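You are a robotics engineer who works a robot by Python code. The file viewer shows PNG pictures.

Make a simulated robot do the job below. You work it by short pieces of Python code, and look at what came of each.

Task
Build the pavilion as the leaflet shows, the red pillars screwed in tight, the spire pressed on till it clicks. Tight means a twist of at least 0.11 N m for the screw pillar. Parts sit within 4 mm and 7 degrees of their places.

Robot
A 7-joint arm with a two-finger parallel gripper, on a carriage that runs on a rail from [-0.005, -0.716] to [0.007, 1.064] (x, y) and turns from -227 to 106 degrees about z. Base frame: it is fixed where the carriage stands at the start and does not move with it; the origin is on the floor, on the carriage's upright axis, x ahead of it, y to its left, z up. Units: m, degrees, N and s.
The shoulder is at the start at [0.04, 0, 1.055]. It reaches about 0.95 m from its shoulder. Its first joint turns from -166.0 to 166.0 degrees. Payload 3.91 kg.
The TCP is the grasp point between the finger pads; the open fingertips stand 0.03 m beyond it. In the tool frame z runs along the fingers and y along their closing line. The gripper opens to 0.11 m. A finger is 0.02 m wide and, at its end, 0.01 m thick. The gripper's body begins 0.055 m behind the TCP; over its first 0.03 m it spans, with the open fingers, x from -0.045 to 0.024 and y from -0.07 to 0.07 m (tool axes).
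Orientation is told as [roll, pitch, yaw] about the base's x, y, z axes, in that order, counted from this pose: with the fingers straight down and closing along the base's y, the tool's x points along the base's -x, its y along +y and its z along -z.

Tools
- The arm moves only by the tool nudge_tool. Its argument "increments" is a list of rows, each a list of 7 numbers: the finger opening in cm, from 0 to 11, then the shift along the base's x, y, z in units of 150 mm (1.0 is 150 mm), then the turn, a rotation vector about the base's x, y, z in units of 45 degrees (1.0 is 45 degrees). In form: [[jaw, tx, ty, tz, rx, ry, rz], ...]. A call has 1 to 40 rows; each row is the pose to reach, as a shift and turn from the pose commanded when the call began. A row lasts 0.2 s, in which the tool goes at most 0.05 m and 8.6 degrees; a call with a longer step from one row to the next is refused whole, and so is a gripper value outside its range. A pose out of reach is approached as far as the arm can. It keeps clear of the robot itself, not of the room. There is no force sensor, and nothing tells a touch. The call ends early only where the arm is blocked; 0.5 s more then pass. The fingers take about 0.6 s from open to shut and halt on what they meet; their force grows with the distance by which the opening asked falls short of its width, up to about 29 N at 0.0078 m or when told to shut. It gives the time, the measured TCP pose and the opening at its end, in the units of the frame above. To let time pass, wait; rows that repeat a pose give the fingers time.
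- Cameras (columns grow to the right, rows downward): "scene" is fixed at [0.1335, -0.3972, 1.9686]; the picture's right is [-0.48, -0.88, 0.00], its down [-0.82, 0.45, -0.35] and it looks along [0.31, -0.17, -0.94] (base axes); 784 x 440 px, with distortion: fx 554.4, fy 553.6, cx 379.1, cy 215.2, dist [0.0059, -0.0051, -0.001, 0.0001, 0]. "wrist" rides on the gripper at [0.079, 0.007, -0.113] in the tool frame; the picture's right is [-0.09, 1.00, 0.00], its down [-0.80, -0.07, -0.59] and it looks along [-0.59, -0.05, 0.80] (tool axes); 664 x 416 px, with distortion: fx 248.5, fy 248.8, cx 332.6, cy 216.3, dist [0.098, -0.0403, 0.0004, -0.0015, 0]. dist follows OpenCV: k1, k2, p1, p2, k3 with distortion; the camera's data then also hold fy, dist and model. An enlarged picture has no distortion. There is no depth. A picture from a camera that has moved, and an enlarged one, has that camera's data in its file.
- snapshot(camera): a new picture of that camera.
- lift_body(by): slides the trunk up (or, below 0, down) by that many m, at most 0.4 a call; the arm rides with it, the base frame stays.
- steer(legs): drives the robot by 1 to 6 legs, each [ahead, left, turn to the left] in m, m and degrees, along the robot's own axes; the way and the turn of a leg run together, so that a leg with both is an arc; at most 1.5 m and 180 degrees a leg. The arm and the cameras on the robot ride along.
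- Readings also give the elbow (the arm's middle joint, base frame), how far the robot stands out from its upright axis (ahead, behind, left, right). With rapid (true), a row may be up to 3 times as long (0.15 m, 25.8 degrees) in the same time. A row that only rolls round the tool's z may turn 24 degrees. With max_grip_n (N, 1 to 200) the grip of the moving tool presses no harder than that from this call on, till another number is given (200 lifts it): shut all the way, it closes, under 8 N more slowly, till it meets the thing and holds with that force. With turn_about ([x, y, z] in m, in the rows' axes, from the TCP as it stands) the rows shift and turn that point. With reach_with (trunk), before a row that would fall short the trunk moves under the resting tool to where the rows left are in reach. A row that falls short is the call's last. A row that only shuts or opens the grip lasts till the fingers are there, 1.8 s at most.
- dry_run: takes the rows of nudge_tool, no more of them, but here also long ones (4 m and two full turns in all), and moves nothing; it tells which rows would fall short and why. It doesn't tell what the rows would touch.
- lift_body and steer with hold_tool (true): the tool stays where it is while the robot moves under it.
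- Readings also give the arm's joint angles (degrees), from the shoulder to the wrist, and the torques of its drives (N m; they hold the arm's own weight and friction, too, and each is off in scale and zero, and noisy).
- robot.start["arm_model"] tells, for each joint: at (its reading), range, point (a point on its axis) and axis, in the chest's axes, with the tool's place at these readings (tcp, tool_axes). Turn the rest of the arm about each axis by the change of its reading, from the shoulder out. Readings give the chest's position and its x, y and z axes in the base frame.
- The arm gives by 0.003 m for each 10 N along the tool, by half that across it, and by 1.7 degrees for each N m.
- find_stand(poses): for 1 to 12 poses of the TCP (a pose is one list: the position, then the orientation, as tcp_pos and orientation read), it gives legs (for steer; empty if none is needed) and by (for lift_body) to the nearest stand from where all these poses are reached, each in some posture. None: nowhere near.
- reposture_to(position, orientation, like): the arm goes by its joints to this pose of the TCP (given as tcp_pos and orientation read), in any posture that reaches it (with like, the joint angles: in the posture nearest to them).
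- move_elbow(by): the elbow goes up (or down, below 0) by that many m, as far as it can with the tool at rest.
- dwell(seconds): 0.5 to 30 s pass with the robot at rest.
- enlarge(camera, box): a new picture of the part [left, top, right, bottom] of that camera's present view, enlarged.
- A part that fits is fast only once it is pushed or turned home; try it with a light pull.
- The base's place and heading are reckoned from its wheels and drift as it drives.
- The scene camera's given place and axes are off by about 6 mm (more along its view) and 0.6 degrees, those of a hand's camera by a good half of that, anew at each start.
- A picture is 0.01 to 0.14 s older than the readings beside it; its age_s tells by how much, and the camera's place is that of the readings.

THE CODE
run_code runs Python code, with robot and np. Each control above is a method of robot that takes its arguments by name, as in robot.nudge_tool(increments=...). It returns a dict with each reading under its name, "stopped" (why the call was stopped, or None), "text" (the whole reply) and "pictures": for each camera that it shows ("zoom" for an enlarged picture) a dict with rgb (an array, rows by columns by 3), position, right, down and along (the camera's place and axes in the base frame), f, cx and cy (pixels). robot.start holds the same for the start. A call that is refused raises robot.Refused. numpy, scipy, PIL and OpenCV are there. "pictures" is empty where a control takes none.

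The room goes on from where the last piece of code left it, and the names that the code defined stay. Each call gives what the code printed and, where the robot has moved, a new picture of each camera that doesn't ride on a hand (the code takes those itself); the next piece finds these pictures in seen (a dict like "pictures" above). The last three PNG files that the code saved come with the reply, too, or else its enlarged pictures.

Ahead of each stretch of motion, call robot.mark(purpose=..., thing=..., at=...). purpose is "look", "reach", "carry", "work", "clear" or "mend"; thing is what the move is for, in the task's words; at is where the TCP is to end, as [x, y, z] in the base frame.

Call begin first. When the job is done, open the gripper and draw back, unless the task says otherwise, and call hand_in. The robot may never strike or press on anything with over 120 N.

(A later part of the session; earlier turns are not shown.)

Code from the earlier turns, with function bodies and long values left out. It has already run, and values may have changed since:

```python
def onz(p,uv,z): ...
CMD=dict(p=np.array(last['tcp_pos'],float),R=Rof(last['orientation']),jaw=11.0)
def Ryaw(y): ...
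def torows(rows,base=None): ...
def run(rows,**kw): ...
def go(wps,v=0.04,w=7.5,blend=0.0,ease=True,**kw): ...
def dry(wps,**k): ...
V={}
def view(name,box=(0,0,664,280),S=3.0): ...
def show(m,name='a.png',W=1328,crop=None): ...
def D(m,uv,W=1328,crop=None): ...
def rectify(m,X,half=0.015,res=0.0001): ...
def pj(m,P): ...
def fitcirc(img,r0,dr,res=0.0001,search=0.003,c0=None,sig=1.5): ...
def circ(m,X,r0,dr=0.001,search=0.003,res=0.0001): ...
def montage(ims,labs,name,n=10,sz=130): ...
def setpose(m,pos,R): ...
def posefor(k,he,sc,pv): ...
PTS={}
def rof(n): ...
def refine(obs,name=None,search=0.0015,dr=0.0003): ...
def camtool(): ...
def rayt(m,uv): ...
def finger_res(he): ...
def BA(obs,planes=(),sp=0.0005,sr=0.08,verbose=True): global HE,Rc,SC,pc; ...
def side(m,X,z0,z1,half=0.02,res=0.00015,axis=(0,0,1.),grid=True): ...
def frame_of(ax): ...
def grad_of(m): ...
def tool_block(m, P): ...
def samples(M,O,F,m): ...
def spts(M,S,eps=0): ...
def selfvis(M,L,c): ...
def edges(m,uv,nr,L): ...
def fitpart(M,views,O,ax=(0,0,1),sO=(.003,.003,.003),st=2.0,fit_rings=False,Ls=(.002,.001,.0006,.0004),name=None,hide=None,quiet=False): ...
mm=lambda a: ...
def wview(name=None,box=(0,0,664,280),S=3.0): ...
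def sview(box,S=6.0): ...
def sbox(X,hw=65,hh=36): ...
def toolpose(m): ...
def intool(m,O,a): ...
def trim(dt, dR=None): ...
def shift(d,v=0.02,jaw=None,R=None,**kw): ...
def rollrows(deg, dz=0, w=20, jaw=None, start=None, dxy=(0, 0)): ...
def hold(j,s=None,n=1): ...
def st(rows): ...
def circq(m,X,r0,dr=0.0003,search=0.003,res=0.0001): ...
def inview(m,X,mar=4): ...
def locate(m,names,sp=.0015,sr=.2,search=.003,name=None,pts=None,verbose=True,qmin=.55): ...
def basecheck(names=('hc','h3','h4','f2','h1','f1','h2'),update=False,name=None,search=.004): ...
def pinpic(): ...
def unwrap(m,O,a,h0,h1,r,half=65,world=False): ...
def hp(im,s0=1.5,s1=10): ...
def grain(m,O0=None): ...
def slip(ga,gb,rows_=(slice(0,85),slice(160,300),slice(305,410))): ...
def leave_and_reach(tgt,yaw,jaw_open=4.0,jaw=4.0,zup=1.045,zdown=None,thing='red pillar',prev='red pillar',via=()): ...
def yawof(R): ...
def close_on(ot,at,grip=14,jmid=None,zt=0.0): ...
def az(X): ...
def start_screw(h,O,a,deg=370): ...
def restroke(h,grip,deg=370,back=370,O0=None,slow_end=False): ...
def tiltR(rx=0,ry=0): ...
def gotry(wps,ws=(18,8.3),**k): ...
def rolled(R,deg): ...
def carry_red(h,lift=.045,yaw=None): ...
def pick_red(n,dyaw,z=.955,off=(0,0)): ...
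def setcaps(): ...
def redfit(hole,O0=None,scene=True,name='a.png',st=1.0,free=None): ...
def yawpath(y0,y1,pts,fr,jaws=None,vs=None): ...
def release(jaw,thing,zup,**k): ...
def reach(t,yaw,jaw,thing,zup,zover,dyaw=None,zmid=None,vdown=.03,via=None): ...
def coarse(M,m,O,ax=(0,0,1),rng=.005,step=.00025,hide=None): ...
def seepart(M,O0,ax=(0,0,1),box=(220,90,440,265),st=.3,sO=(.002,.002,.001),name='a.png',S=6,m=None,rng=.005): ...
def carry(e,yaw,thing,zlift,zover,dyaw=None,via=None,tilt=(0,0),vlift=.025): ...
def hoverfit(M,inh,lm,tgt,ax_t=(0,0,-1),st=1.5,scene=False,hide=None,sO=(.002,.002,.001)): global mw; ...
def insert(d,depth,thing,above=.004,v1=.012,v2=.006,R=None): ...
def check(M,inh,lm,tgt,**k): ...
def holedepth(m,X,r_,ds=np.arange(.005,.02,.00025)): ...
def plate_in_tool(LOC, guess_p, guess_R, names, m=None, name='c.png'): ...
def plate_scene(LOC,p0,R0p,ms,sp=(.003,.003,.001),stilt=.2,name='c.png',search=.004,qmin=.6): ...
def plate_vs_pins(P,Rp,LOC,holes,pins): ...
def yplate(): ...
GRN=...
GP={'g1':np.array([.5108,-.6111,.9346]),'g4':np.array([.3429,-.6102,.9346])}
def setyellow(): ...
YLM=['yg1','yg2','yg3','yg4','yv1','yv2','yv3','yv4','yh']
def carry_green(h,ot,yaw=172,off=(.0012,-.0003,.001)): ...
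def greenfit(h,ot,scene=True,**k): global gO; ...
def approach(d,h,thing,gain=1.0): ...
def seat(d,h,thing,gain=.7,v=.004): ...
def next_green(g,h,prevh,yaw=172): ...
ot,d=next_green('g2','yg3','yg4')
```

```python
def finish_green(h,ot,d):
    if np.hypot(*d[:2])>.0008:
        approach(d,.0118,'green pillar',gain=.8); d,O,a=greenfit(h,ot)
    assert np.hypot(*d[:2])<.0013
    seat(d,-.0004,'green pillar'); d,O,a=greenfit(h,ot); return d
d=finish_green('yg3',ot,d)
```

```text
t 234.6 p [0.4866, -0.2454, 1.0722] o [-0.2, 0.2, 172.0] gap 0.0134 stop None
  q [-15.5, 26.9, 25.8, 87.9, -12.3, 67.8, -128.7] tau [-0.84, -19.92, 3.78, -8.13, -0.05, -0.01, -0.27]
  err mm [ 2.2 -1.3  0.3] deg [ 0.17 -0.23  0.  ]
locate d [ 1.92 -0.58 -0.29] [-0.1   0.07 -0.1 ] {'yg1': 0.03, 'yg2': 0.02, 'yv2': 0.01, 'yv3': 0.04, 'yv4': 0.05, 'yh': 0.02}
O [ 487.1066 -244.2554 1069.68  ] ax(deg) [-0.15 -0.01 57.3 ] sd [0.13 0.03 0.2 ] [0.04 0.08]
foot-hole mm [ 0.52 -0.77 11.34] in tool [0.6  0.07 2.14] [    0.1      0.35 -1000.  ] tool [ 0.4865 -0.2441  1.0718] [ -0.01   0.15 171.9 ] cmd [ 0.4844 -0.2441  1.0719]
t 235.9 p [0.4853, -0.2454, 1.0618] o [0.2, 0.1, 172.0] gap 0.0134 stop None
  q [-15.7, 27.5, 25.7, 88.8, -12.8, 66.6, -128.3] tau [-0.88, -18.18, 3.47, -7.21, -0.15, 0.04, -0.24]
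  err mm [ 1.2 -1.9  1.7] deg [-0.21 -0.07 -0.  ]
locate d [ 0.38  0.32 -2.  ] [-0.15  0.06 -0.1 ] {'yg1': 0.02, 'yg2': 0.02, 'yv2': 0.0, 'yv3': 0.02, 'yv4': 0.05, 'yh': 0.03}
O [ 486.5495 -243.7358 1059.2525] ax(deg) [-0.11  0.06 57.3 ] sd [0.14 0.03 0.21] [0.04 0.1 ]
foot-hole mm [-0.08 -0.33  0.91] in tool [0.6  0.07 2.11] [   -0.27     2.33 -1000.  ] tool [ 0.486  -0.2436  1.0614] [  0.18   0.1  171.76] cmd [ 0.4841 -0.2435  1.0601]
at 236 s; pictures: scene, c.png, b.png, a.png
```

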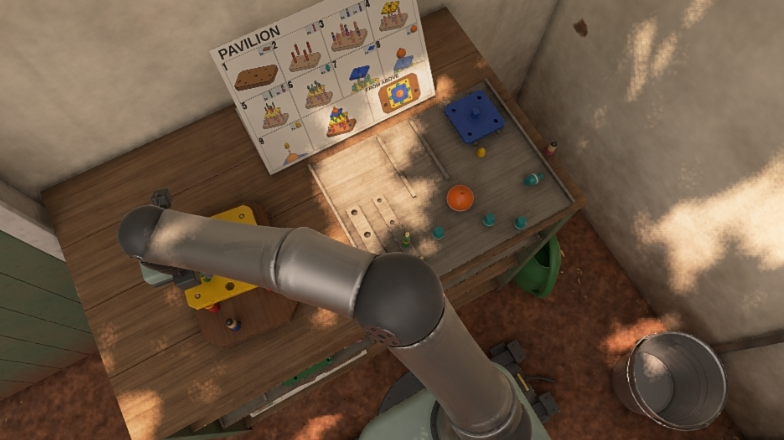

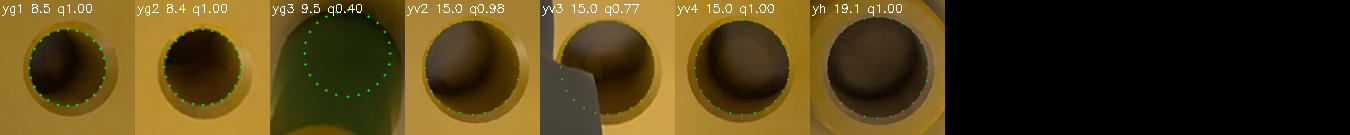

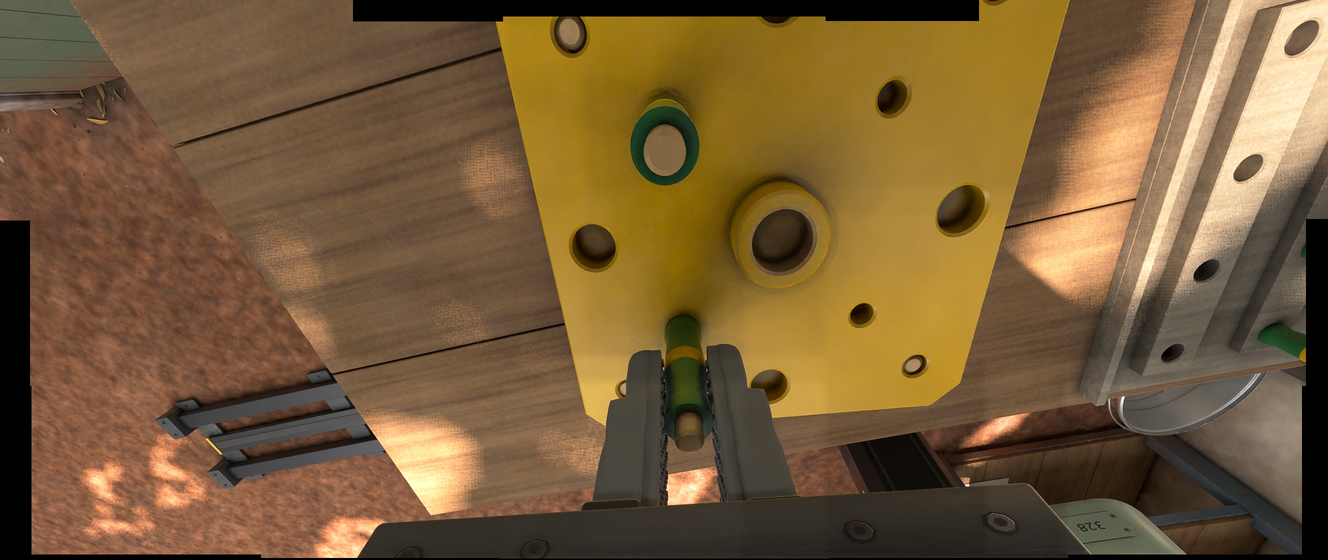

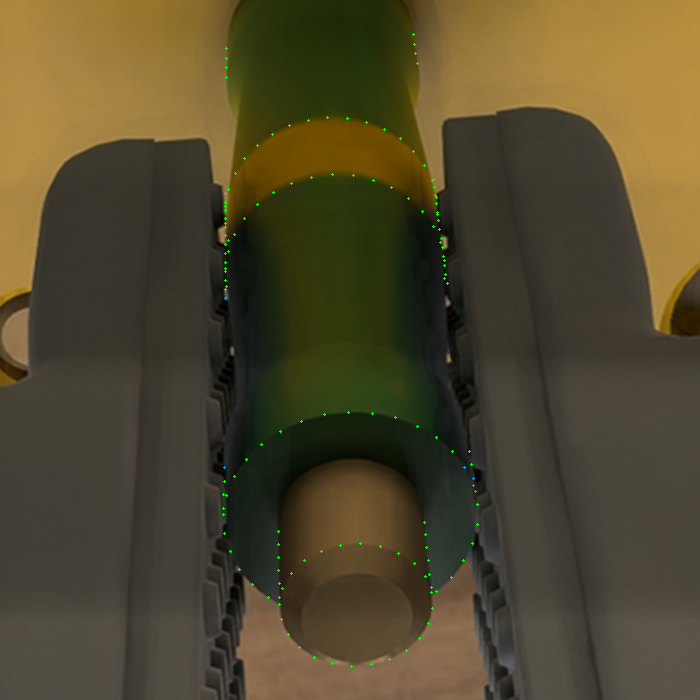

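```python
def next_green(g,h,prevh,yaw=172):
    YLM.remove(prevh)
    release(2.8,'green pillar',1.115)
    t=GP[g]; reach(t+[-.0014,.001,.001],140,2.8,'green pillar',1.115,1.0,via=[(t[0]+CMD['p'][0])/2,-.42,1.115])
    m,ot,at=seepart(GRN,t,box=(250,110,420,265))
    assert np.hypot(*ot[:2])<.004
    close_on(ot,at,grip=12,zt=.015)
    d,O,a=carry_green(h,ot,yaw=yaw,off=(-.0016,0,-.001))
    return ot,d
ot,d=next_green('g3','yg1','yg3')
d=finish_green('yg1',ot,d)
```

```text
t 236.5 p [0.485, -0.2447, 1.0604] o [0.2, 0.1, 172.0] gap 0.0283 stop None
  q [-15.7, 27.5, 25.6, 89.0, -12.8, 66.5, -128.3] tau [-1.14, -20.22, 3.8, -8.19, -0.07, 0.05, -0.2]
  err mm [ 0.9 -1.2  0.3] deg [-0.21 -0.07 -0.  ]
15 rows; every row is in reach
t 239.9 p [0.3993, -0.6113, 0.9349] o [0.4, 0.0, 140.2] gap 0.0283 stop None
  q [16.1, 14.4, 7.2, 130.5, -3.6, 35.3, -146.6] tau [-1.2, -14.92, 1.38, -5.69, -0.12, 0.02, -0.17]
  err mm [ 1.8 -1.8 -0.7] deg [-0.31  0.26  0.2 ]
O [ 399.0241 -609.8134  934.3604] ax(deg) [-0.16  0.05 57.3 ] sd [0.11 0.09 0.2 ] [0.05 0.06]
in tool [0.08 0.21 0.95] [   -1.9     6.7 -1000. ]
t 241.6 p [0.3983, -0.6116, 0.9365] o [-0.3, 0.3, 140.1] gap 0.0133 stop None
  q [16.5, 14.2, 7.3, 130.8, -3.2, 34.7, -147.2] tau [-0.56, -13.8, 1.78, -5.67, -0.06, -0.01, -0.22]
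  err mm [ 0.8 -1.9  0.9] deg [-0.19 -0.09  0.1 ]
17 rows; every row is in reach
t 245.4 p [0.5455, -0.3204, 1.0738] o [0.1, -0.1, 171.8] gap 0.0133 stop None
  q [-8.0, 29.1, 23.5, 83.9, -12.0, 69.7, -139.0] tau [-0.75, -21.65, 3.68, -8.31, -0.11, 0.1, -0.28]
  err mm [ 1.9 -0.5  0.5] deg [-0.08  0.11 -0.2 ]
locate d [ 0.06 -0.12 -0.93] [-0.05  0.01 -0.17] {'yg1': 0.03, 'yv1': 0.03}
O [ 545.2305 -319.0035 1072.2087] ax(deg) [ 0.34  0.2  57.29] sd [0.13 0.02 0.19] [0.03 0.08]
foot-hole mm [-0.29  0.68 13.89] in tool [-0.59  0.06  1.01] [    1.94    -0.03 -1000.  ] tool [ 0.5458 -0.319   1.0732] [  0.24  -0.19 171.51] cmd [ 0.5436 -0.3199  1.0733]
t 246.9 p [0.5449, -0.3199, 1.0604] o [0.1, 0.2, 172.2] gap 0.0133 stop None
  q [-7.8, 29.4, 23.5, 85.6, -12.5, 67.4, -139.1] tau [-1.63, -19.89, 3.74, -6.49, 0.1, 0.11, -0.19]
  err mm [1.1 0.5 1.4] deg [-0.13 -0.18  0.2 ]
locate d [0.86 0.84 0.25] [ 0.03  0.02 -0.22] {'yg2': 0.01, 'yv1': 0.01}
O [ 544.5082 -320.0448 1059.1826] ax(deg) [-0.29  0.02 57.3 ] sd [0.13 0.03 0.2 ] [0.04 0.1 ]
foot-hole mm [-0.34 -0.18  0.86] in tool [-0.65  0.06  1.12] [    0.7      0.03 -1000.  ] tool [ 0.5452 -0.3201  1.0603] [ -0.01   0.33 172.01] cmd [ 0.5438 -0.3204  1.059 ]
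at 247 s; pictures: scene, c.png, b.png, a.png
```

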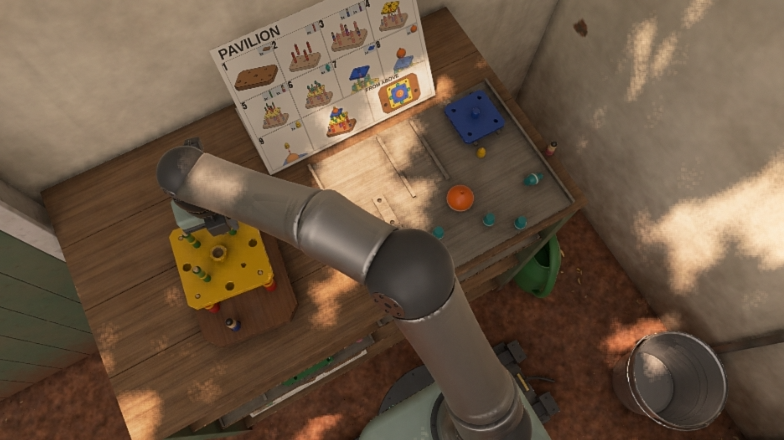

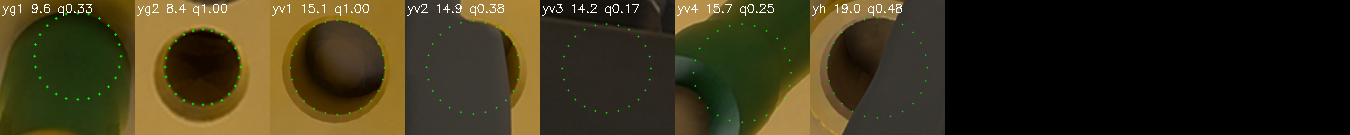

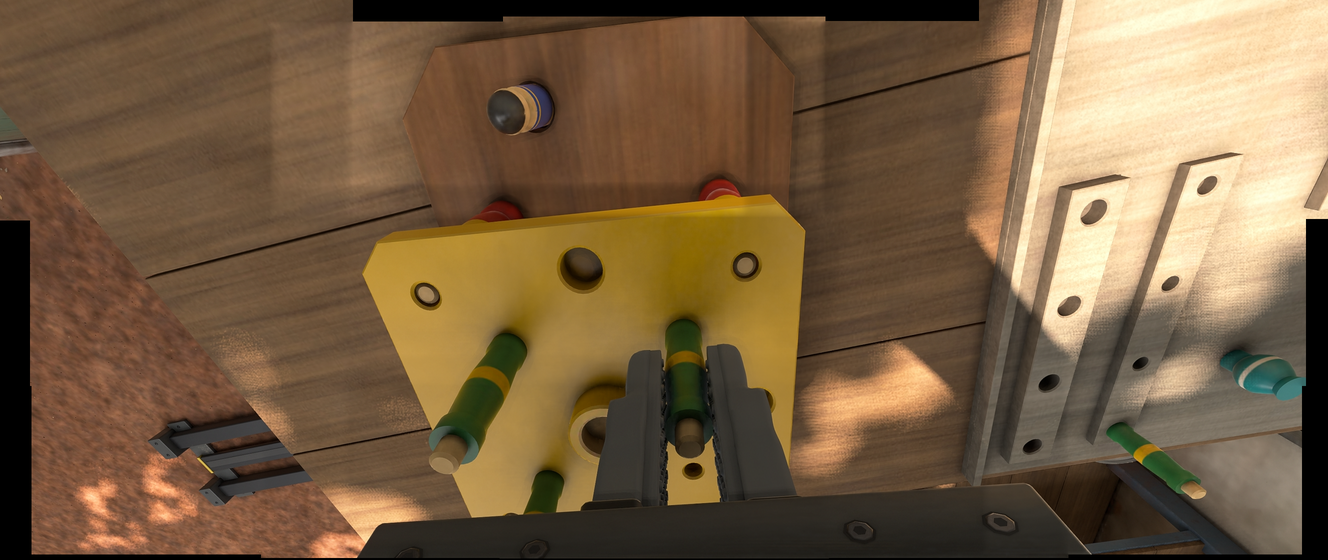

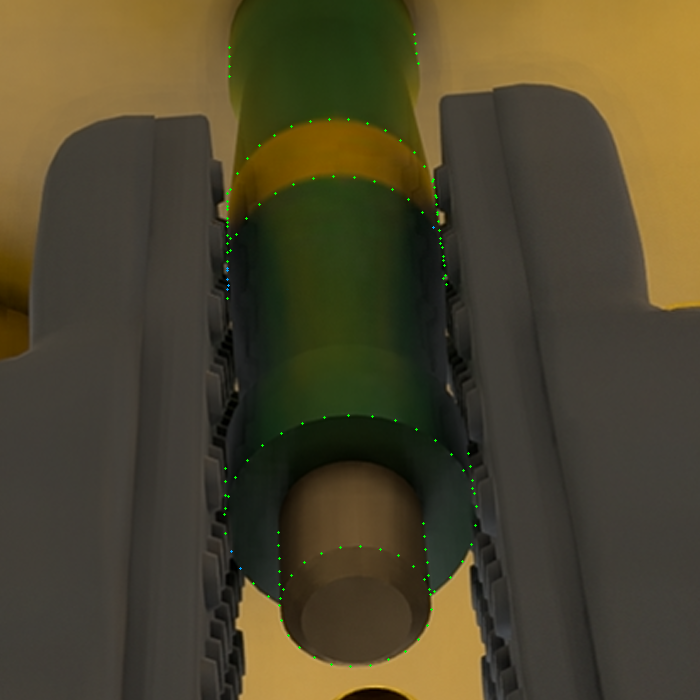

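```python
ot,d=next_green('g4','yg2','yg1')
d=finish_green('yg2',ot,d)
```

```text
t 247.5 p [0.5446, -0.3212, 1.0595] o [0.1, 0.2, 172.2] gap 0.0283 stop None
  q [-7.9, 29.4, 23.5, 85.7, -12.5, 67.3, -139.0] tau [-0.75, -20.72, 4.07, -8.21, 0.0, 0.05, -0.27]
  err mm [ 0.8 -0.8  0.5] deg [-0.13 -0.18  0.2 ]
15 rows; every row is in reach
t 250.9 p [0.3438, -0.6114, 0.9362] o [0.0, 0.2, 140.0] gap 0.0283 stop None
  q [17.2, 7.8, 6.1, 139.9, -1.7, 32.2, -150.2] tau [-0.97, -11.57, 0.98, -5.74, -0.06, 0.06, -0.2]
  err mm [ 2.3 -2.2  0.6] deg [-0.13 -0.15 -0.  ]
O [ 342.5252 -610.4857  934.9421] ax(deg) [-0.18  0.1  57.3 ] sd [0.11 0.09 0.22] [0.05 0.06]
in tool [-0.56 -0.05  2.31] [   -0.5     1.8 -1000. ]
t 252.2 p [0.3417, -0.6109, 0.9346] o [0.0, 0.3, 140.0] gap 0.0132 stop None
  q [17.1, 7.9, 6.1, 140.0, -1.8, 32.0, -149.9] tau [-0.81, -10.78, 1.18, -5.28, -0.07, -0.01, -0.21]
  err mm [ 0.6 -2.1 -1. ] deg [-0.25 -0.15 -0.  ]
17 rows; every row is in reach
t 256.0 p [0.4774, -0.3142, 1.0743] o [0.2, 0.1, 172.0] gap 0.0132 stop None
  q [-8.1, 20.4, 25.5, 96.8, -9.7, 65.0, -135.9] tau [-0.75, -17.96, 2.97, -7.74, -0.05, 0.0, -0.2]
  err mm [ 1.2 -3.3 -0.4] deg [-0.21 -0.07 -0.  ]
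locate d [1.41 0.64 0.36] [-0.03  0.05 -0.16] {'yg2': 0.03, 'yv1': 0.02, 'yv2': 0.01, 'yv3': 0.01, 'yv4': 0.02, 'yh': 0.02}
O [ 477.5155 -311.8405 1072.5284] ax(deg) [-0.06  0.34 57.29] sd [0.13 0.03 0.2 ] [0.03 0.08]
foot-hole mm [-0.23 -1.34 14.11] in tool [-0.09  0.04  1.87] [   -1.47    -0.66 -1000.  ] tool [ 0.4776 -0.3118  1.0744] [  0.29   0.03 171.8 ] cmd [ 0.4762 -0.3109  1.0747]
t 256.6 p [0.4773, -0.311, 1.0721] o [0.2, 0.1, 172.0] gap 0.0132 stop None
  q [-8.3, 20.7, 25.5, 96.8, -9.9, 64.7, -135.7] tau [-0.64, -18.51, 3.29, -7.68, 0.0, -0.07, -0.24]
  err mm [ 0.9 -1.2 -0.3] deg [-0.21 -0.07 -0.  ]
locate d [ 1.    0.28 -0.59] [-0.07  0.12 -0.07] {'yv1': 0.01, 'yv2': 0.02, 'yv3': 0.03, 'yv4': 0.02, 'yh': 0.03}
O [ 478.1206 -310.4111 1069.8624] ax(deg) [-0.1   0.34 57.29] sd [0.14 0.03 0.21] [0.03 0.08]
foot-hole mm [ 0.42  0.09 11.44] in tool [-0.1   0.04  1.88] [   -1.9     -0.41 -1000.  ] tool [ 0.4782 -0.3104  1.0717] [  0.3    0.03 171.79] cmd [ 0.4764 -0.3098  1.0724]
t 257.9 p [0.4779, -0.3114, 1.0611] o [0.2, 0.1, 172.0] gap 0.0132 stop None
  q [-8.4, 21.4, 25.4, 97.8, -10.3, 63.2, -135.3] tau [-0.57, -18.16, 3.43, -7.76, -0.01, -0.01, -0.27]
  err mm [ 1.8 -1.5  0.5] deg [-0.21 -0.07 -0.  ]
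locate d [ 0.54  0.36 -0.71] [-0.06  0.08 -0.23] {'yv2': 0.0, 'yv3': 0.02, 'yv4': 0.02, 'yh': 0.01}
O [ 477.5865 -310.1254 1058.5426] ax(deg) [-0.17  0.4  57.29] sd [0.14 0.03 0.21] [0.04 0.1 ]
foot-hole mm [-0.04  0.31  0.12] in tool [-0.16  0.04  1.96] [   -3.07    -0.53 -1000.  ] tool [ 0.4777 -0.3101  1.0605] [  0.35   0.05 171.8 ] cmd [ 0.4761 -0.3099  1.0606]
at 258 s; pictures: scene, c.png, b.png, a.png
```

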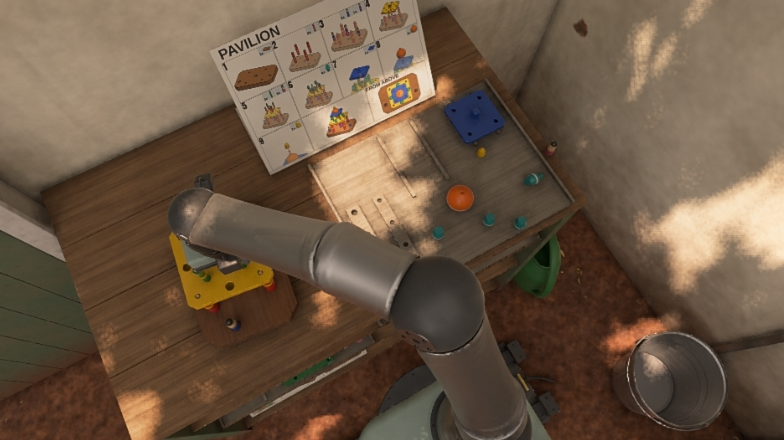

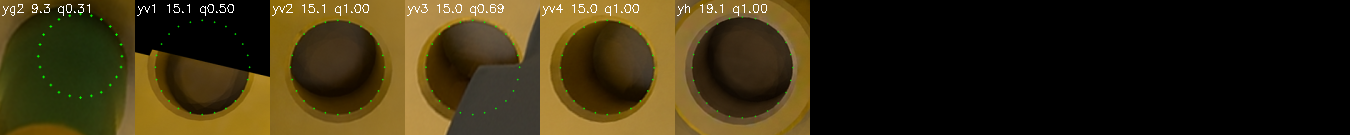

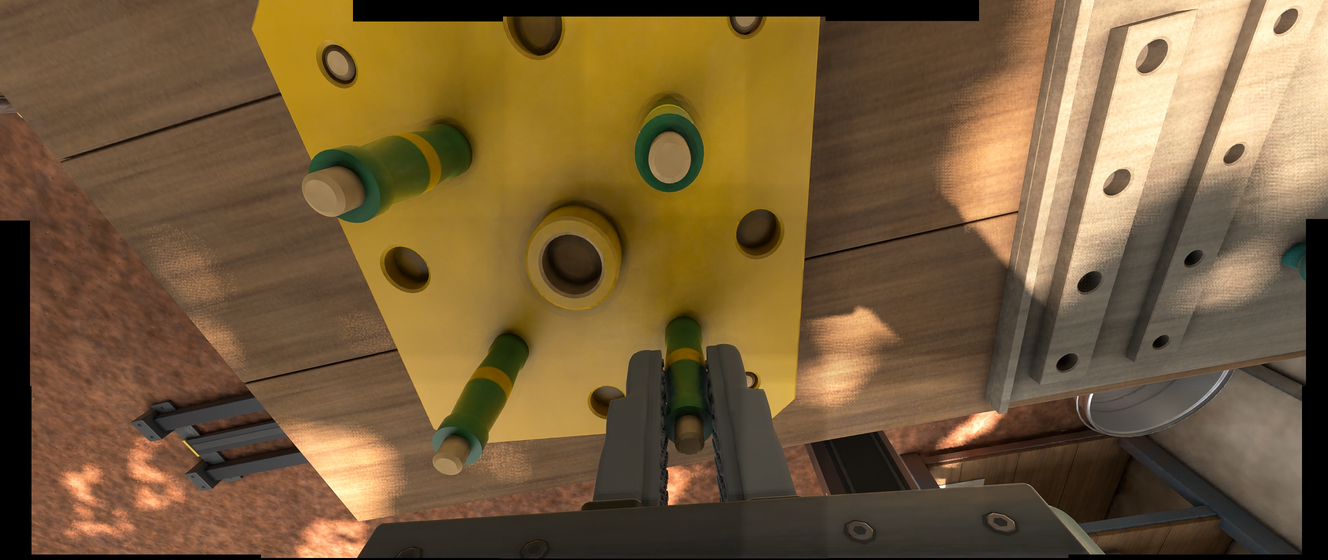

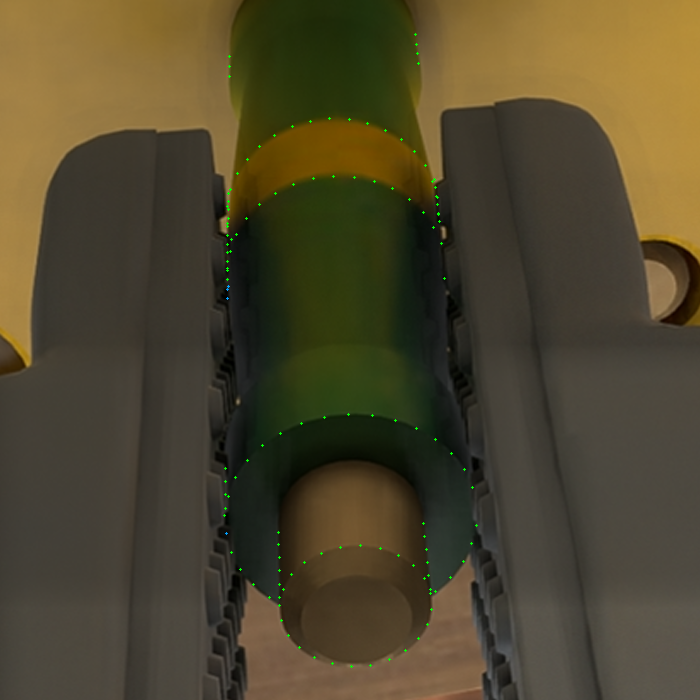

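```python
YLM.remove('yg2')
mw=wview(S=4); locate(mw,YLM); 
for n in ['yh','yv2','yv4']: print(n,holedepth(mw,PTS[n],rof(n)+.00005,np.arange(.004,.016,.00025)))
PNK=dict(prof=mm([(0,9),(22,8.4),(25,7.5),(28,5),(31,6),(37,7.8),(43,6.5),(47.5,0)]),rings=mm([(0,9),(4.5,8.9),(7.4,8.85),(16.3,8.5),(17.8,8.45),(21,8.4),(39.7,7.5)]),sil=mm([(2,20,9,8.45)]))
Ok,a,M4=fitpart(PNK,[V['A'],V['S']],[.4335,-.9992,.856],sO=(.003,.003,.0003),st=.1,fit_rings=True,name='b.png',Ls=(.001,.0007,.0005,.0004))
release(2.8,'green pillar',1.115)
reach(np.array([Ok[0],Ok[1],.856+.0525]),82,3.2,'pink figure',1.115,.97,via=[.46,-.62,1.1])
mz=wview(box=(250,110,420,265),S=6); show(mz,'a.png',W=1020)
```

```text
locate d [ 0.55  0.37 -0.7 ] [-0.07  0.08 -0.23] {'yv2': 0.0, 'yv3': 0.02, 'yv4': 0.02, 'yh': 0.01}
yh (np.float64(9.5), 0.0289)
yv2 (np.float64(8.75), 0.0299)
yv4 (np.float64(7.5), 0.0251)
O [ 432.8754 -998.6467  856.1107] ax(deg) [ 0.02  0.01 57.3 ] sd [0.07 0.09 0.28] [0.09 0.09]
[[0.54, 8.96], [5.87, 9.03], [8.83, 8.92], [16.51, 8.64], [18.79, 8.48], [21.7, 8.32], [39.97, 7.17]]
t 258.4 p [0.4779, -0.3114, 1.061] o [0.2, 0.0, 172.0] gap 0.0284 stop None
  q [-8.4, 21.4, 25.4, 97.9, -10.3, 63.2, -135.3] tau [-0.92, -18.01, 3.25, -7.73, -0.08, -0.03, -0.22]
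  err mm [ 1.8 -1.5  0.4] deg [-0.2   0.03  0.  ]
22 rows; every row is in reach
t 263.3 p [0.4346, -1.0004, 0.911] o [0.2, 0.0, 82.1] gap 0.0317 stop None
  q [42.9, 44.7, -8.5, 82.3, 7.3, 53.7, -135.6] tau [-0.77, -25.38, -0.2, -6.98, -0.09, -0.11, -0.29]
  err mm [ 1.7 -1.8  2.5] deg [0.03 0.2  0.1 ]
at 263 s; pictures: scene, b.png, a.png
```

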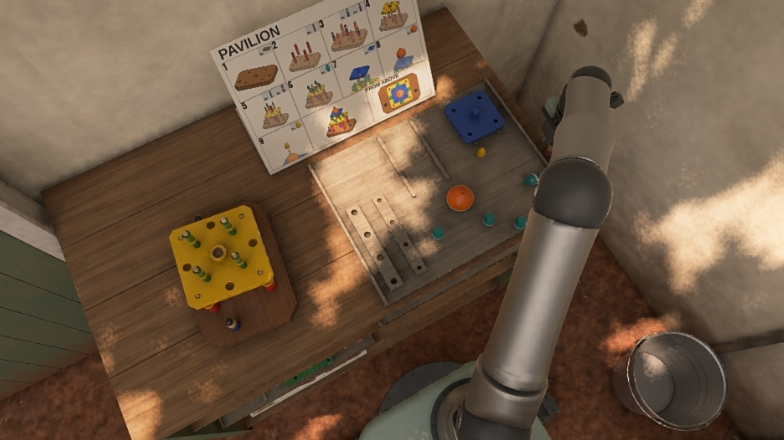

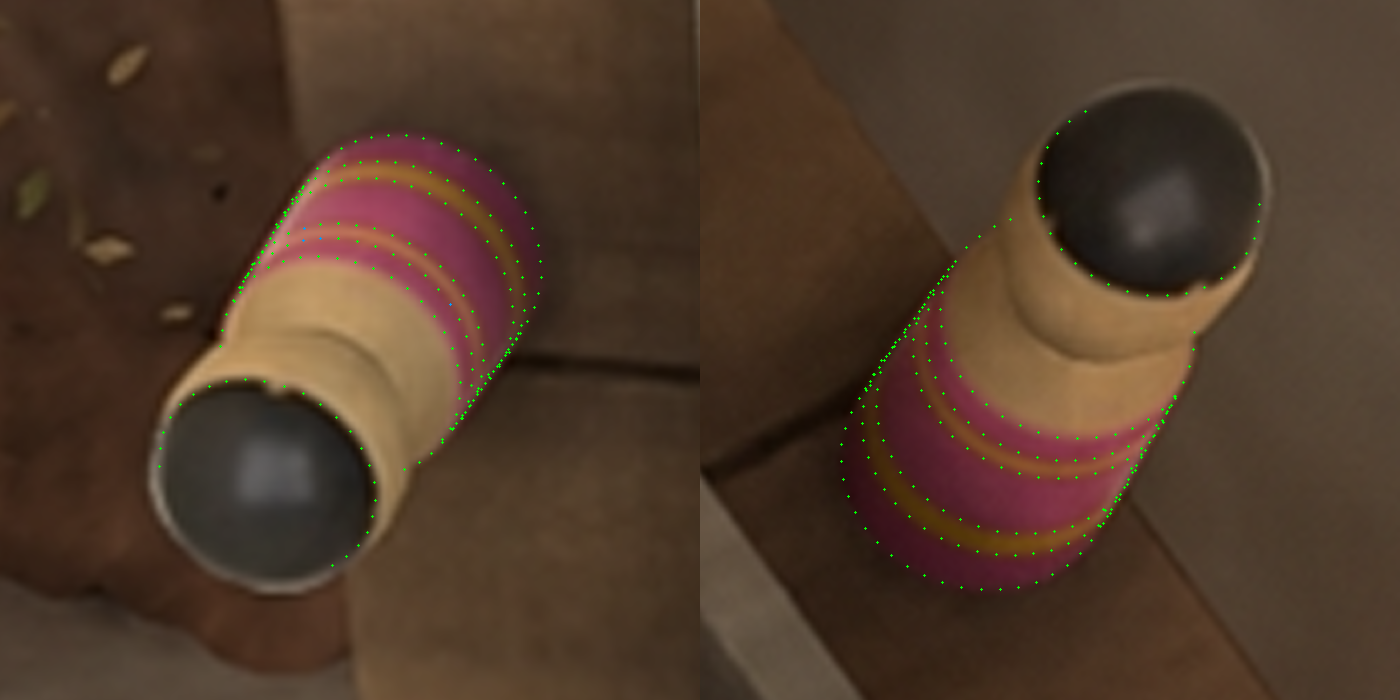

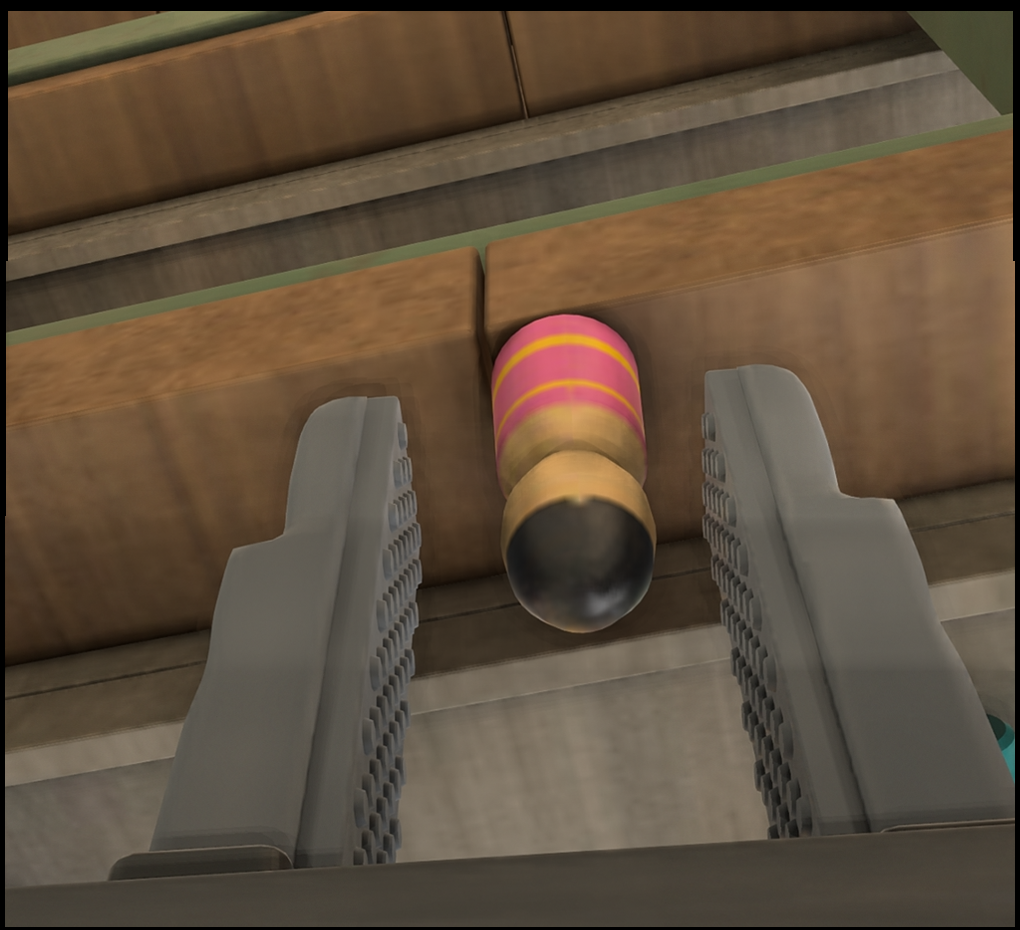

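```python
PNK['rings']=mm([(.55,8.96),(6.0,8.97),(8.7,8.9),(16.9,8.6),(18.5,8.5),(21.7,8.35),(40.0,7.25)]); PNK['sil']=mm([(2,20,9,8.45)])
m,ot,at=seepart(PNK,Ok,m=mz,sO=(.002,.002,.001))
ms=sview([165,195,280,315]); GS={}
for n in ['yg1','yg2','yg3','yg4']:
    O,a,_=fitpart(GRN,[ms],PTS[n]+[0,0,.0628],sO=(.0003,.0003,.002),st=1,Ls=(.001,.0006,.0004),name='b.png',quiet=True); GS[n]=O; print(n,'foot-hole',np.round((O-a*.0619-PTS[n])*1000,2),np.round(np.degrees(a[:2]),2))
show(ms,'c.png',W=700)
```

```text
O [ 432.7735 -998.9532  855.7771] ax(deg) [-0.    0.13 57.3 ] sd [0.03 0.11 0.25] [0.1  0.08]
in tool [-1.22  1.62 54.16] [   -1.6     3.8 -1000. ]
yg1 foot-hole [ 0.04 -0.27 -0.45] [-0.03  0.05]
yg2 foot-hole [-0.   -0.09  0.42] [ 0.01 -0.01]
yg3 foot-hole [ 0.09 -0.42 -0.81] [0.04 0.03]
yg4 foot-hole [ 0.05 -0.28  0.11] [0.04 0.02]
at 263 s; pictures: a.png, b.png, c.png
```

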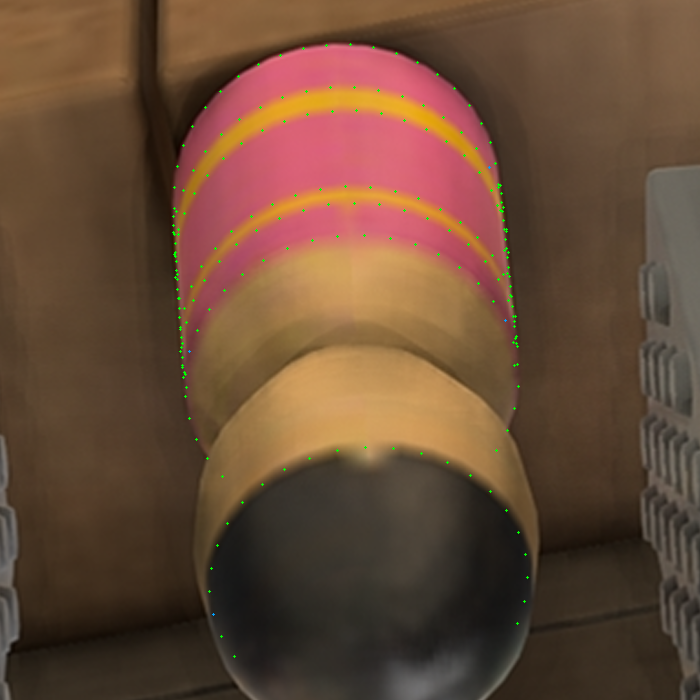

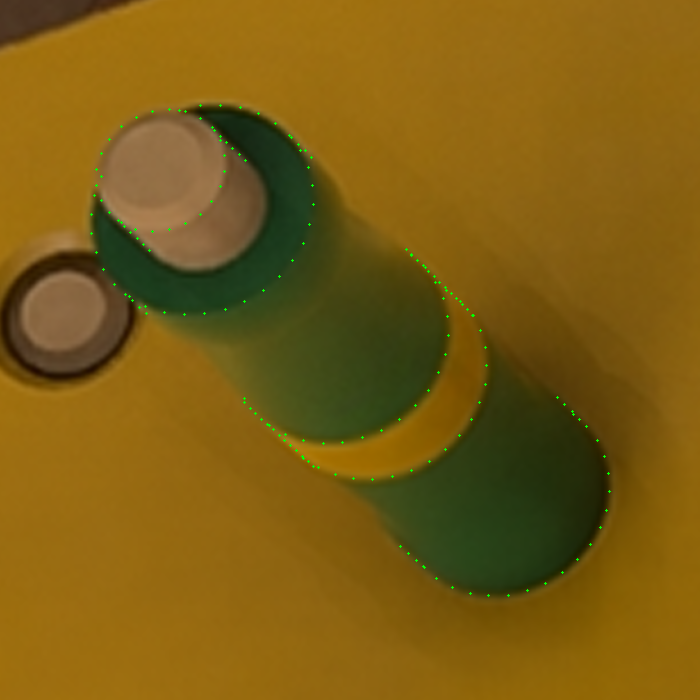

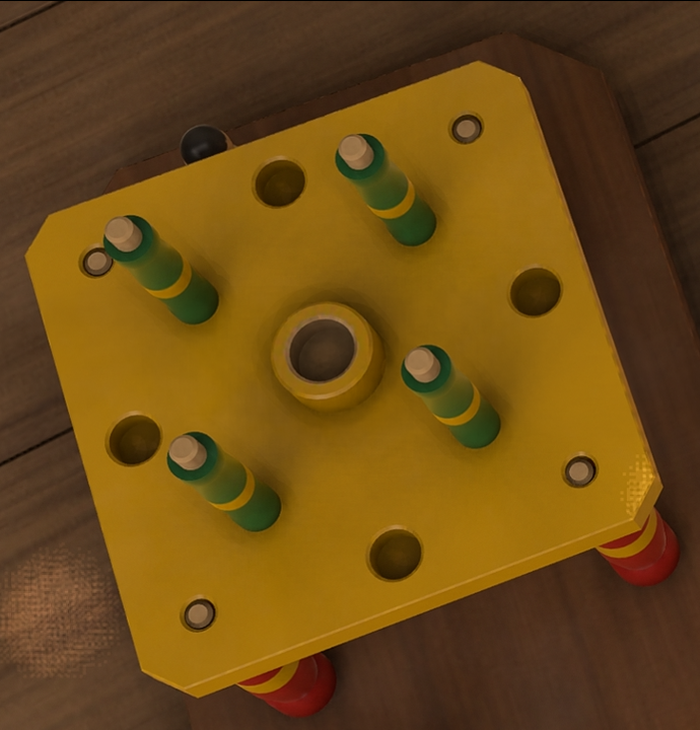

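```python
rim=[onz(V['S'],D(V['S'],uv,1290),.876) for uv in [(1228,395),(962,25)]]; print(rim)
yr=np.interp(Ok[0],[rim[0][0],rim[1][0]],[rim[0][1],rim[1][1]]); print('rim distance',yr-Ok[1]); assert yr-Ok[1]>.018
p,R=trim([ot[0]+.0003,ot[1],ot[2]-.0492],[at[1],-at[0],0])
run([(p,R,3.0),(p,R,2.6),(p,R,0.0)],max_grip_n=10)
m,ot,at=seepart(PNK,Ok,box=(250,110,420,265),sO=(.002,.002,.001),st=1.5,name='b.png')
```

```text
[array([ 0.3051, -0.9689,  0.876 ]), array([ 0.6533, -0.9714,  0.876 ])]
rim distance 0.028841420949706542
t 265.2 p [0.4325, -0.9993, 0.9048] o [-0.2, 0.2, 82.0] gap 0.0161 stop None
  q [43.1, 44.7, -8.3, 83.2, 7.4, 52.3, -135.8] tau [-0.84, -25.73, -0.33, -7.65, -0.09, 0.01, -0.27]
  err mm [ 1.1 -1.8  1.3] deg [-0.1   0.03  0.  ]
O [ 434.0113 -997.9511  856.3591] ax(deg) [ 0.11 -0.22 57.3 ] sd [0.05 0.16 0.39] [0.13 0.08]
in tool [-0.61  0.21 48.38] [    6.1    -7.2 -1000. ]
at 265 s; pictures: scene, b.png
```

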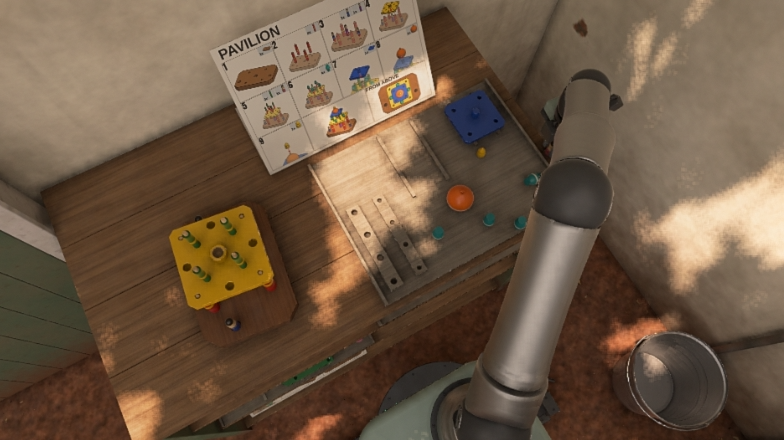

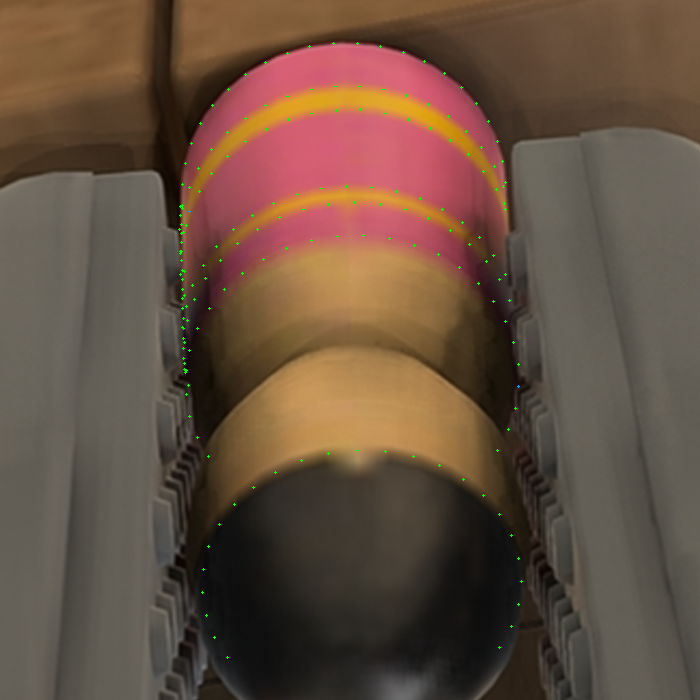

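```python
inh=np.array([-.0006,0,.0486])
carry(PTS['yh']+[-.0005,0,.0486+.014],82.4,'pink figure',.99,1.135,via=[.485,-.55,1.135],vlift=.035)
m,O,a=hoverfit(PNK,inh,YLM,PTS['yh'],sO=(.002,.002,.0004))
```

```text
26 rows; every row is in reach
t 270.9 p [0.5172, -0.2833, 1.0757] o [0.2, 0.3, 82.5] gap 0.0161 stop None
  q [-20.1, 26.5, 12.5, 85.7, -6.1, 68.7, -49.1] tau [-0.79, -20.84, 2.2, -8.38, -0.12, 0.02, -0.23]
  err mm [ 1.7 -1.6  0.7] deg [-0.27  0.24  0.1 ]
locate d [-1.41 -1.73  0.86] [-0.04  0.06 -0.11] {'yv1': 0.02, 'yv2': 0.03, 'yv3': 0.01, 'yv4': 0.02, 'yh': 0.01}
O [ 515.8504 -282.1322 1027.1355] ax(deg) [ 0.83  0.13 57.29] sd [0.04 0.12 0.29] [0.11 0.08]
O-target mm [-0.13 -0.45 14.73] in tool [-0.71  0.22 48.59] [   2.27   -9.82 -999.95] tool [ 0.5162 -0.2826  1.0757] [ 0.25  0.37 82.26] cmd [ 0.5155 -0.2817  1.075 ]
at 271 s; pictures: scene, c.png, a.png, b.png
```

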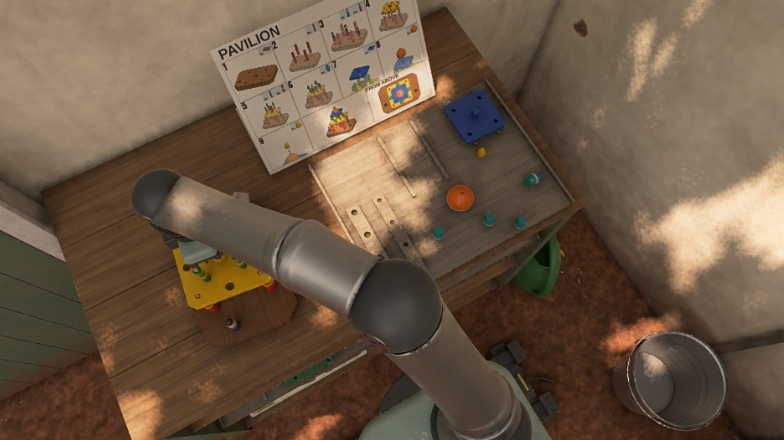

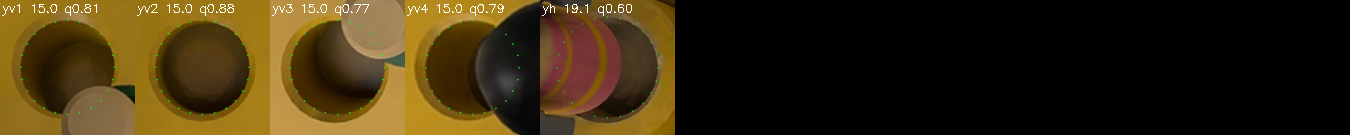

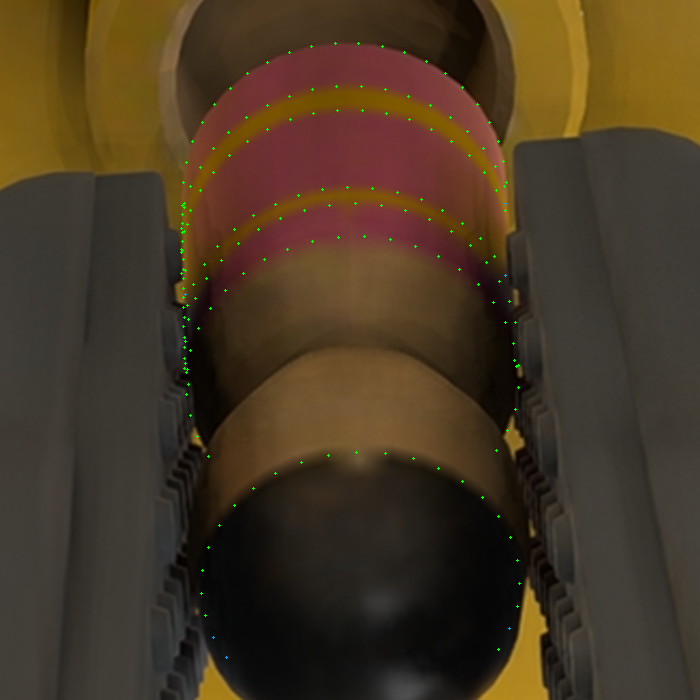

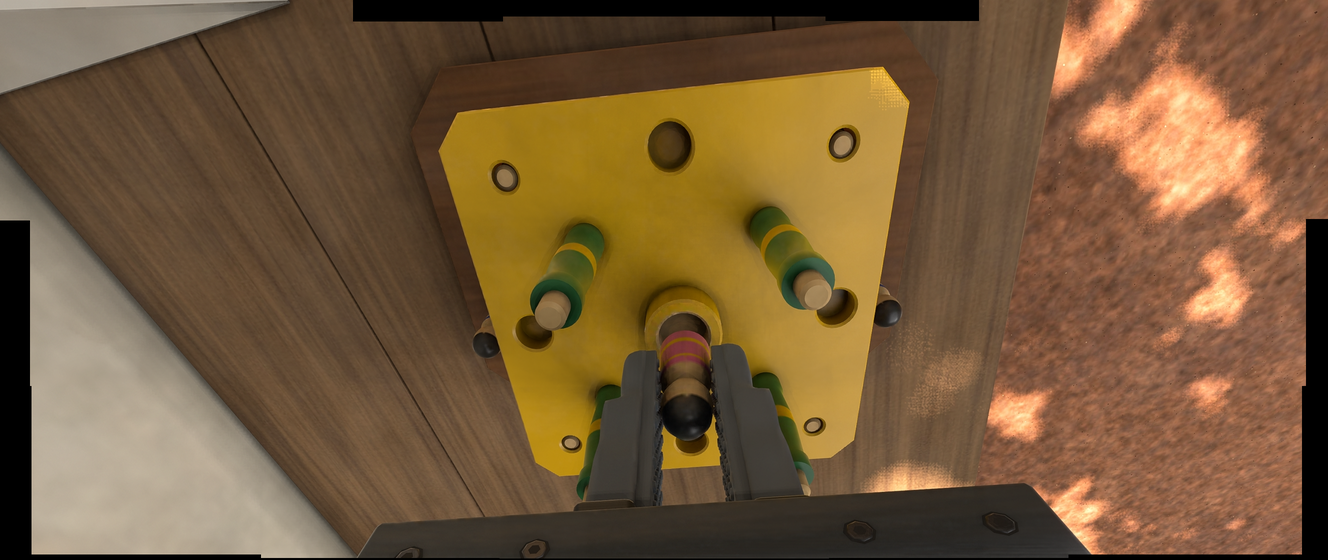

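```python
for n in ['yg1','yg2','yg3','yg4']:
    O_,a_,_=fitpart(GRN,[mw,ms],PTS[n]+[0,0,.0628],sO=(.001,.001,.002),st=1,Ls=(.001,.0006,.0004),quiet=True); GS[n]=O_; print(n,'foot-hole',np.round((O_-a_*.0619-PTS[n])*1000,2),np.round(np.degrees(a_[:2]),2))
insert(O-PTS['yh'],.0097,'pink figure',v1=.008,v2=.005)
m,O,a=hoverfit(PNK,inh,YLM,PTS['yh'],sO=(.002,.002,.0004),hide=lambda m,P:P[:,2]<PTS['yh'][2]+.001)
```

```text
yg1 foot-hole [-0.39 -0.25  1.4 ] [0.  0.1]
yg2 foot-hole [0.13 0.16 0.97] [0.   0.16]
yg3 foot-hole [-0.74 -0.77  1.55] [-0.03 -0.02]
yg4 foot-hole [-0.46 -0.44  1.33] [ 0.   -0.02]
t 272.5 p [0.5178, -0.2836, 1.0514] o [0.1, 0.3, 82.5] gap 0.0161 stop None
  q [-20.2, 27.7, 12.4, 87.9, -6.5, 65.3, -48.8] tau [-0.93, -20.19, 2.38, -7.19, -0.12, -0.04, -0.23]
  err mm [ 2.2 -2.4  0.8] deg [-0.28  0.14  0.1 ]
locate d [-0.94 -0.1  -0.37] [-0.15  0.01 -0.12] {'yv1': 0.04, 'yv2': 0.03, 'yv4': 0.03}
O [ 515.6744 -282.1005 1002.8755] ax(deg) [ 0.8   0.46 57.29] sd [0.07 0.15 0.31] [0.19 0.13]
O-target mm [-0.31 -0.42 -9.53] in tool [-0.5   0.25 48.61] [  -3.02  -10.99 -999.94] tool [ 0.516  -0.2823  1.0515] [ 0.1   0.39 82.26] cmd [ 0.5156 -0.2812  1.0506]
at 273 s; pictures: scene, c.png, a.png, b.png
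```

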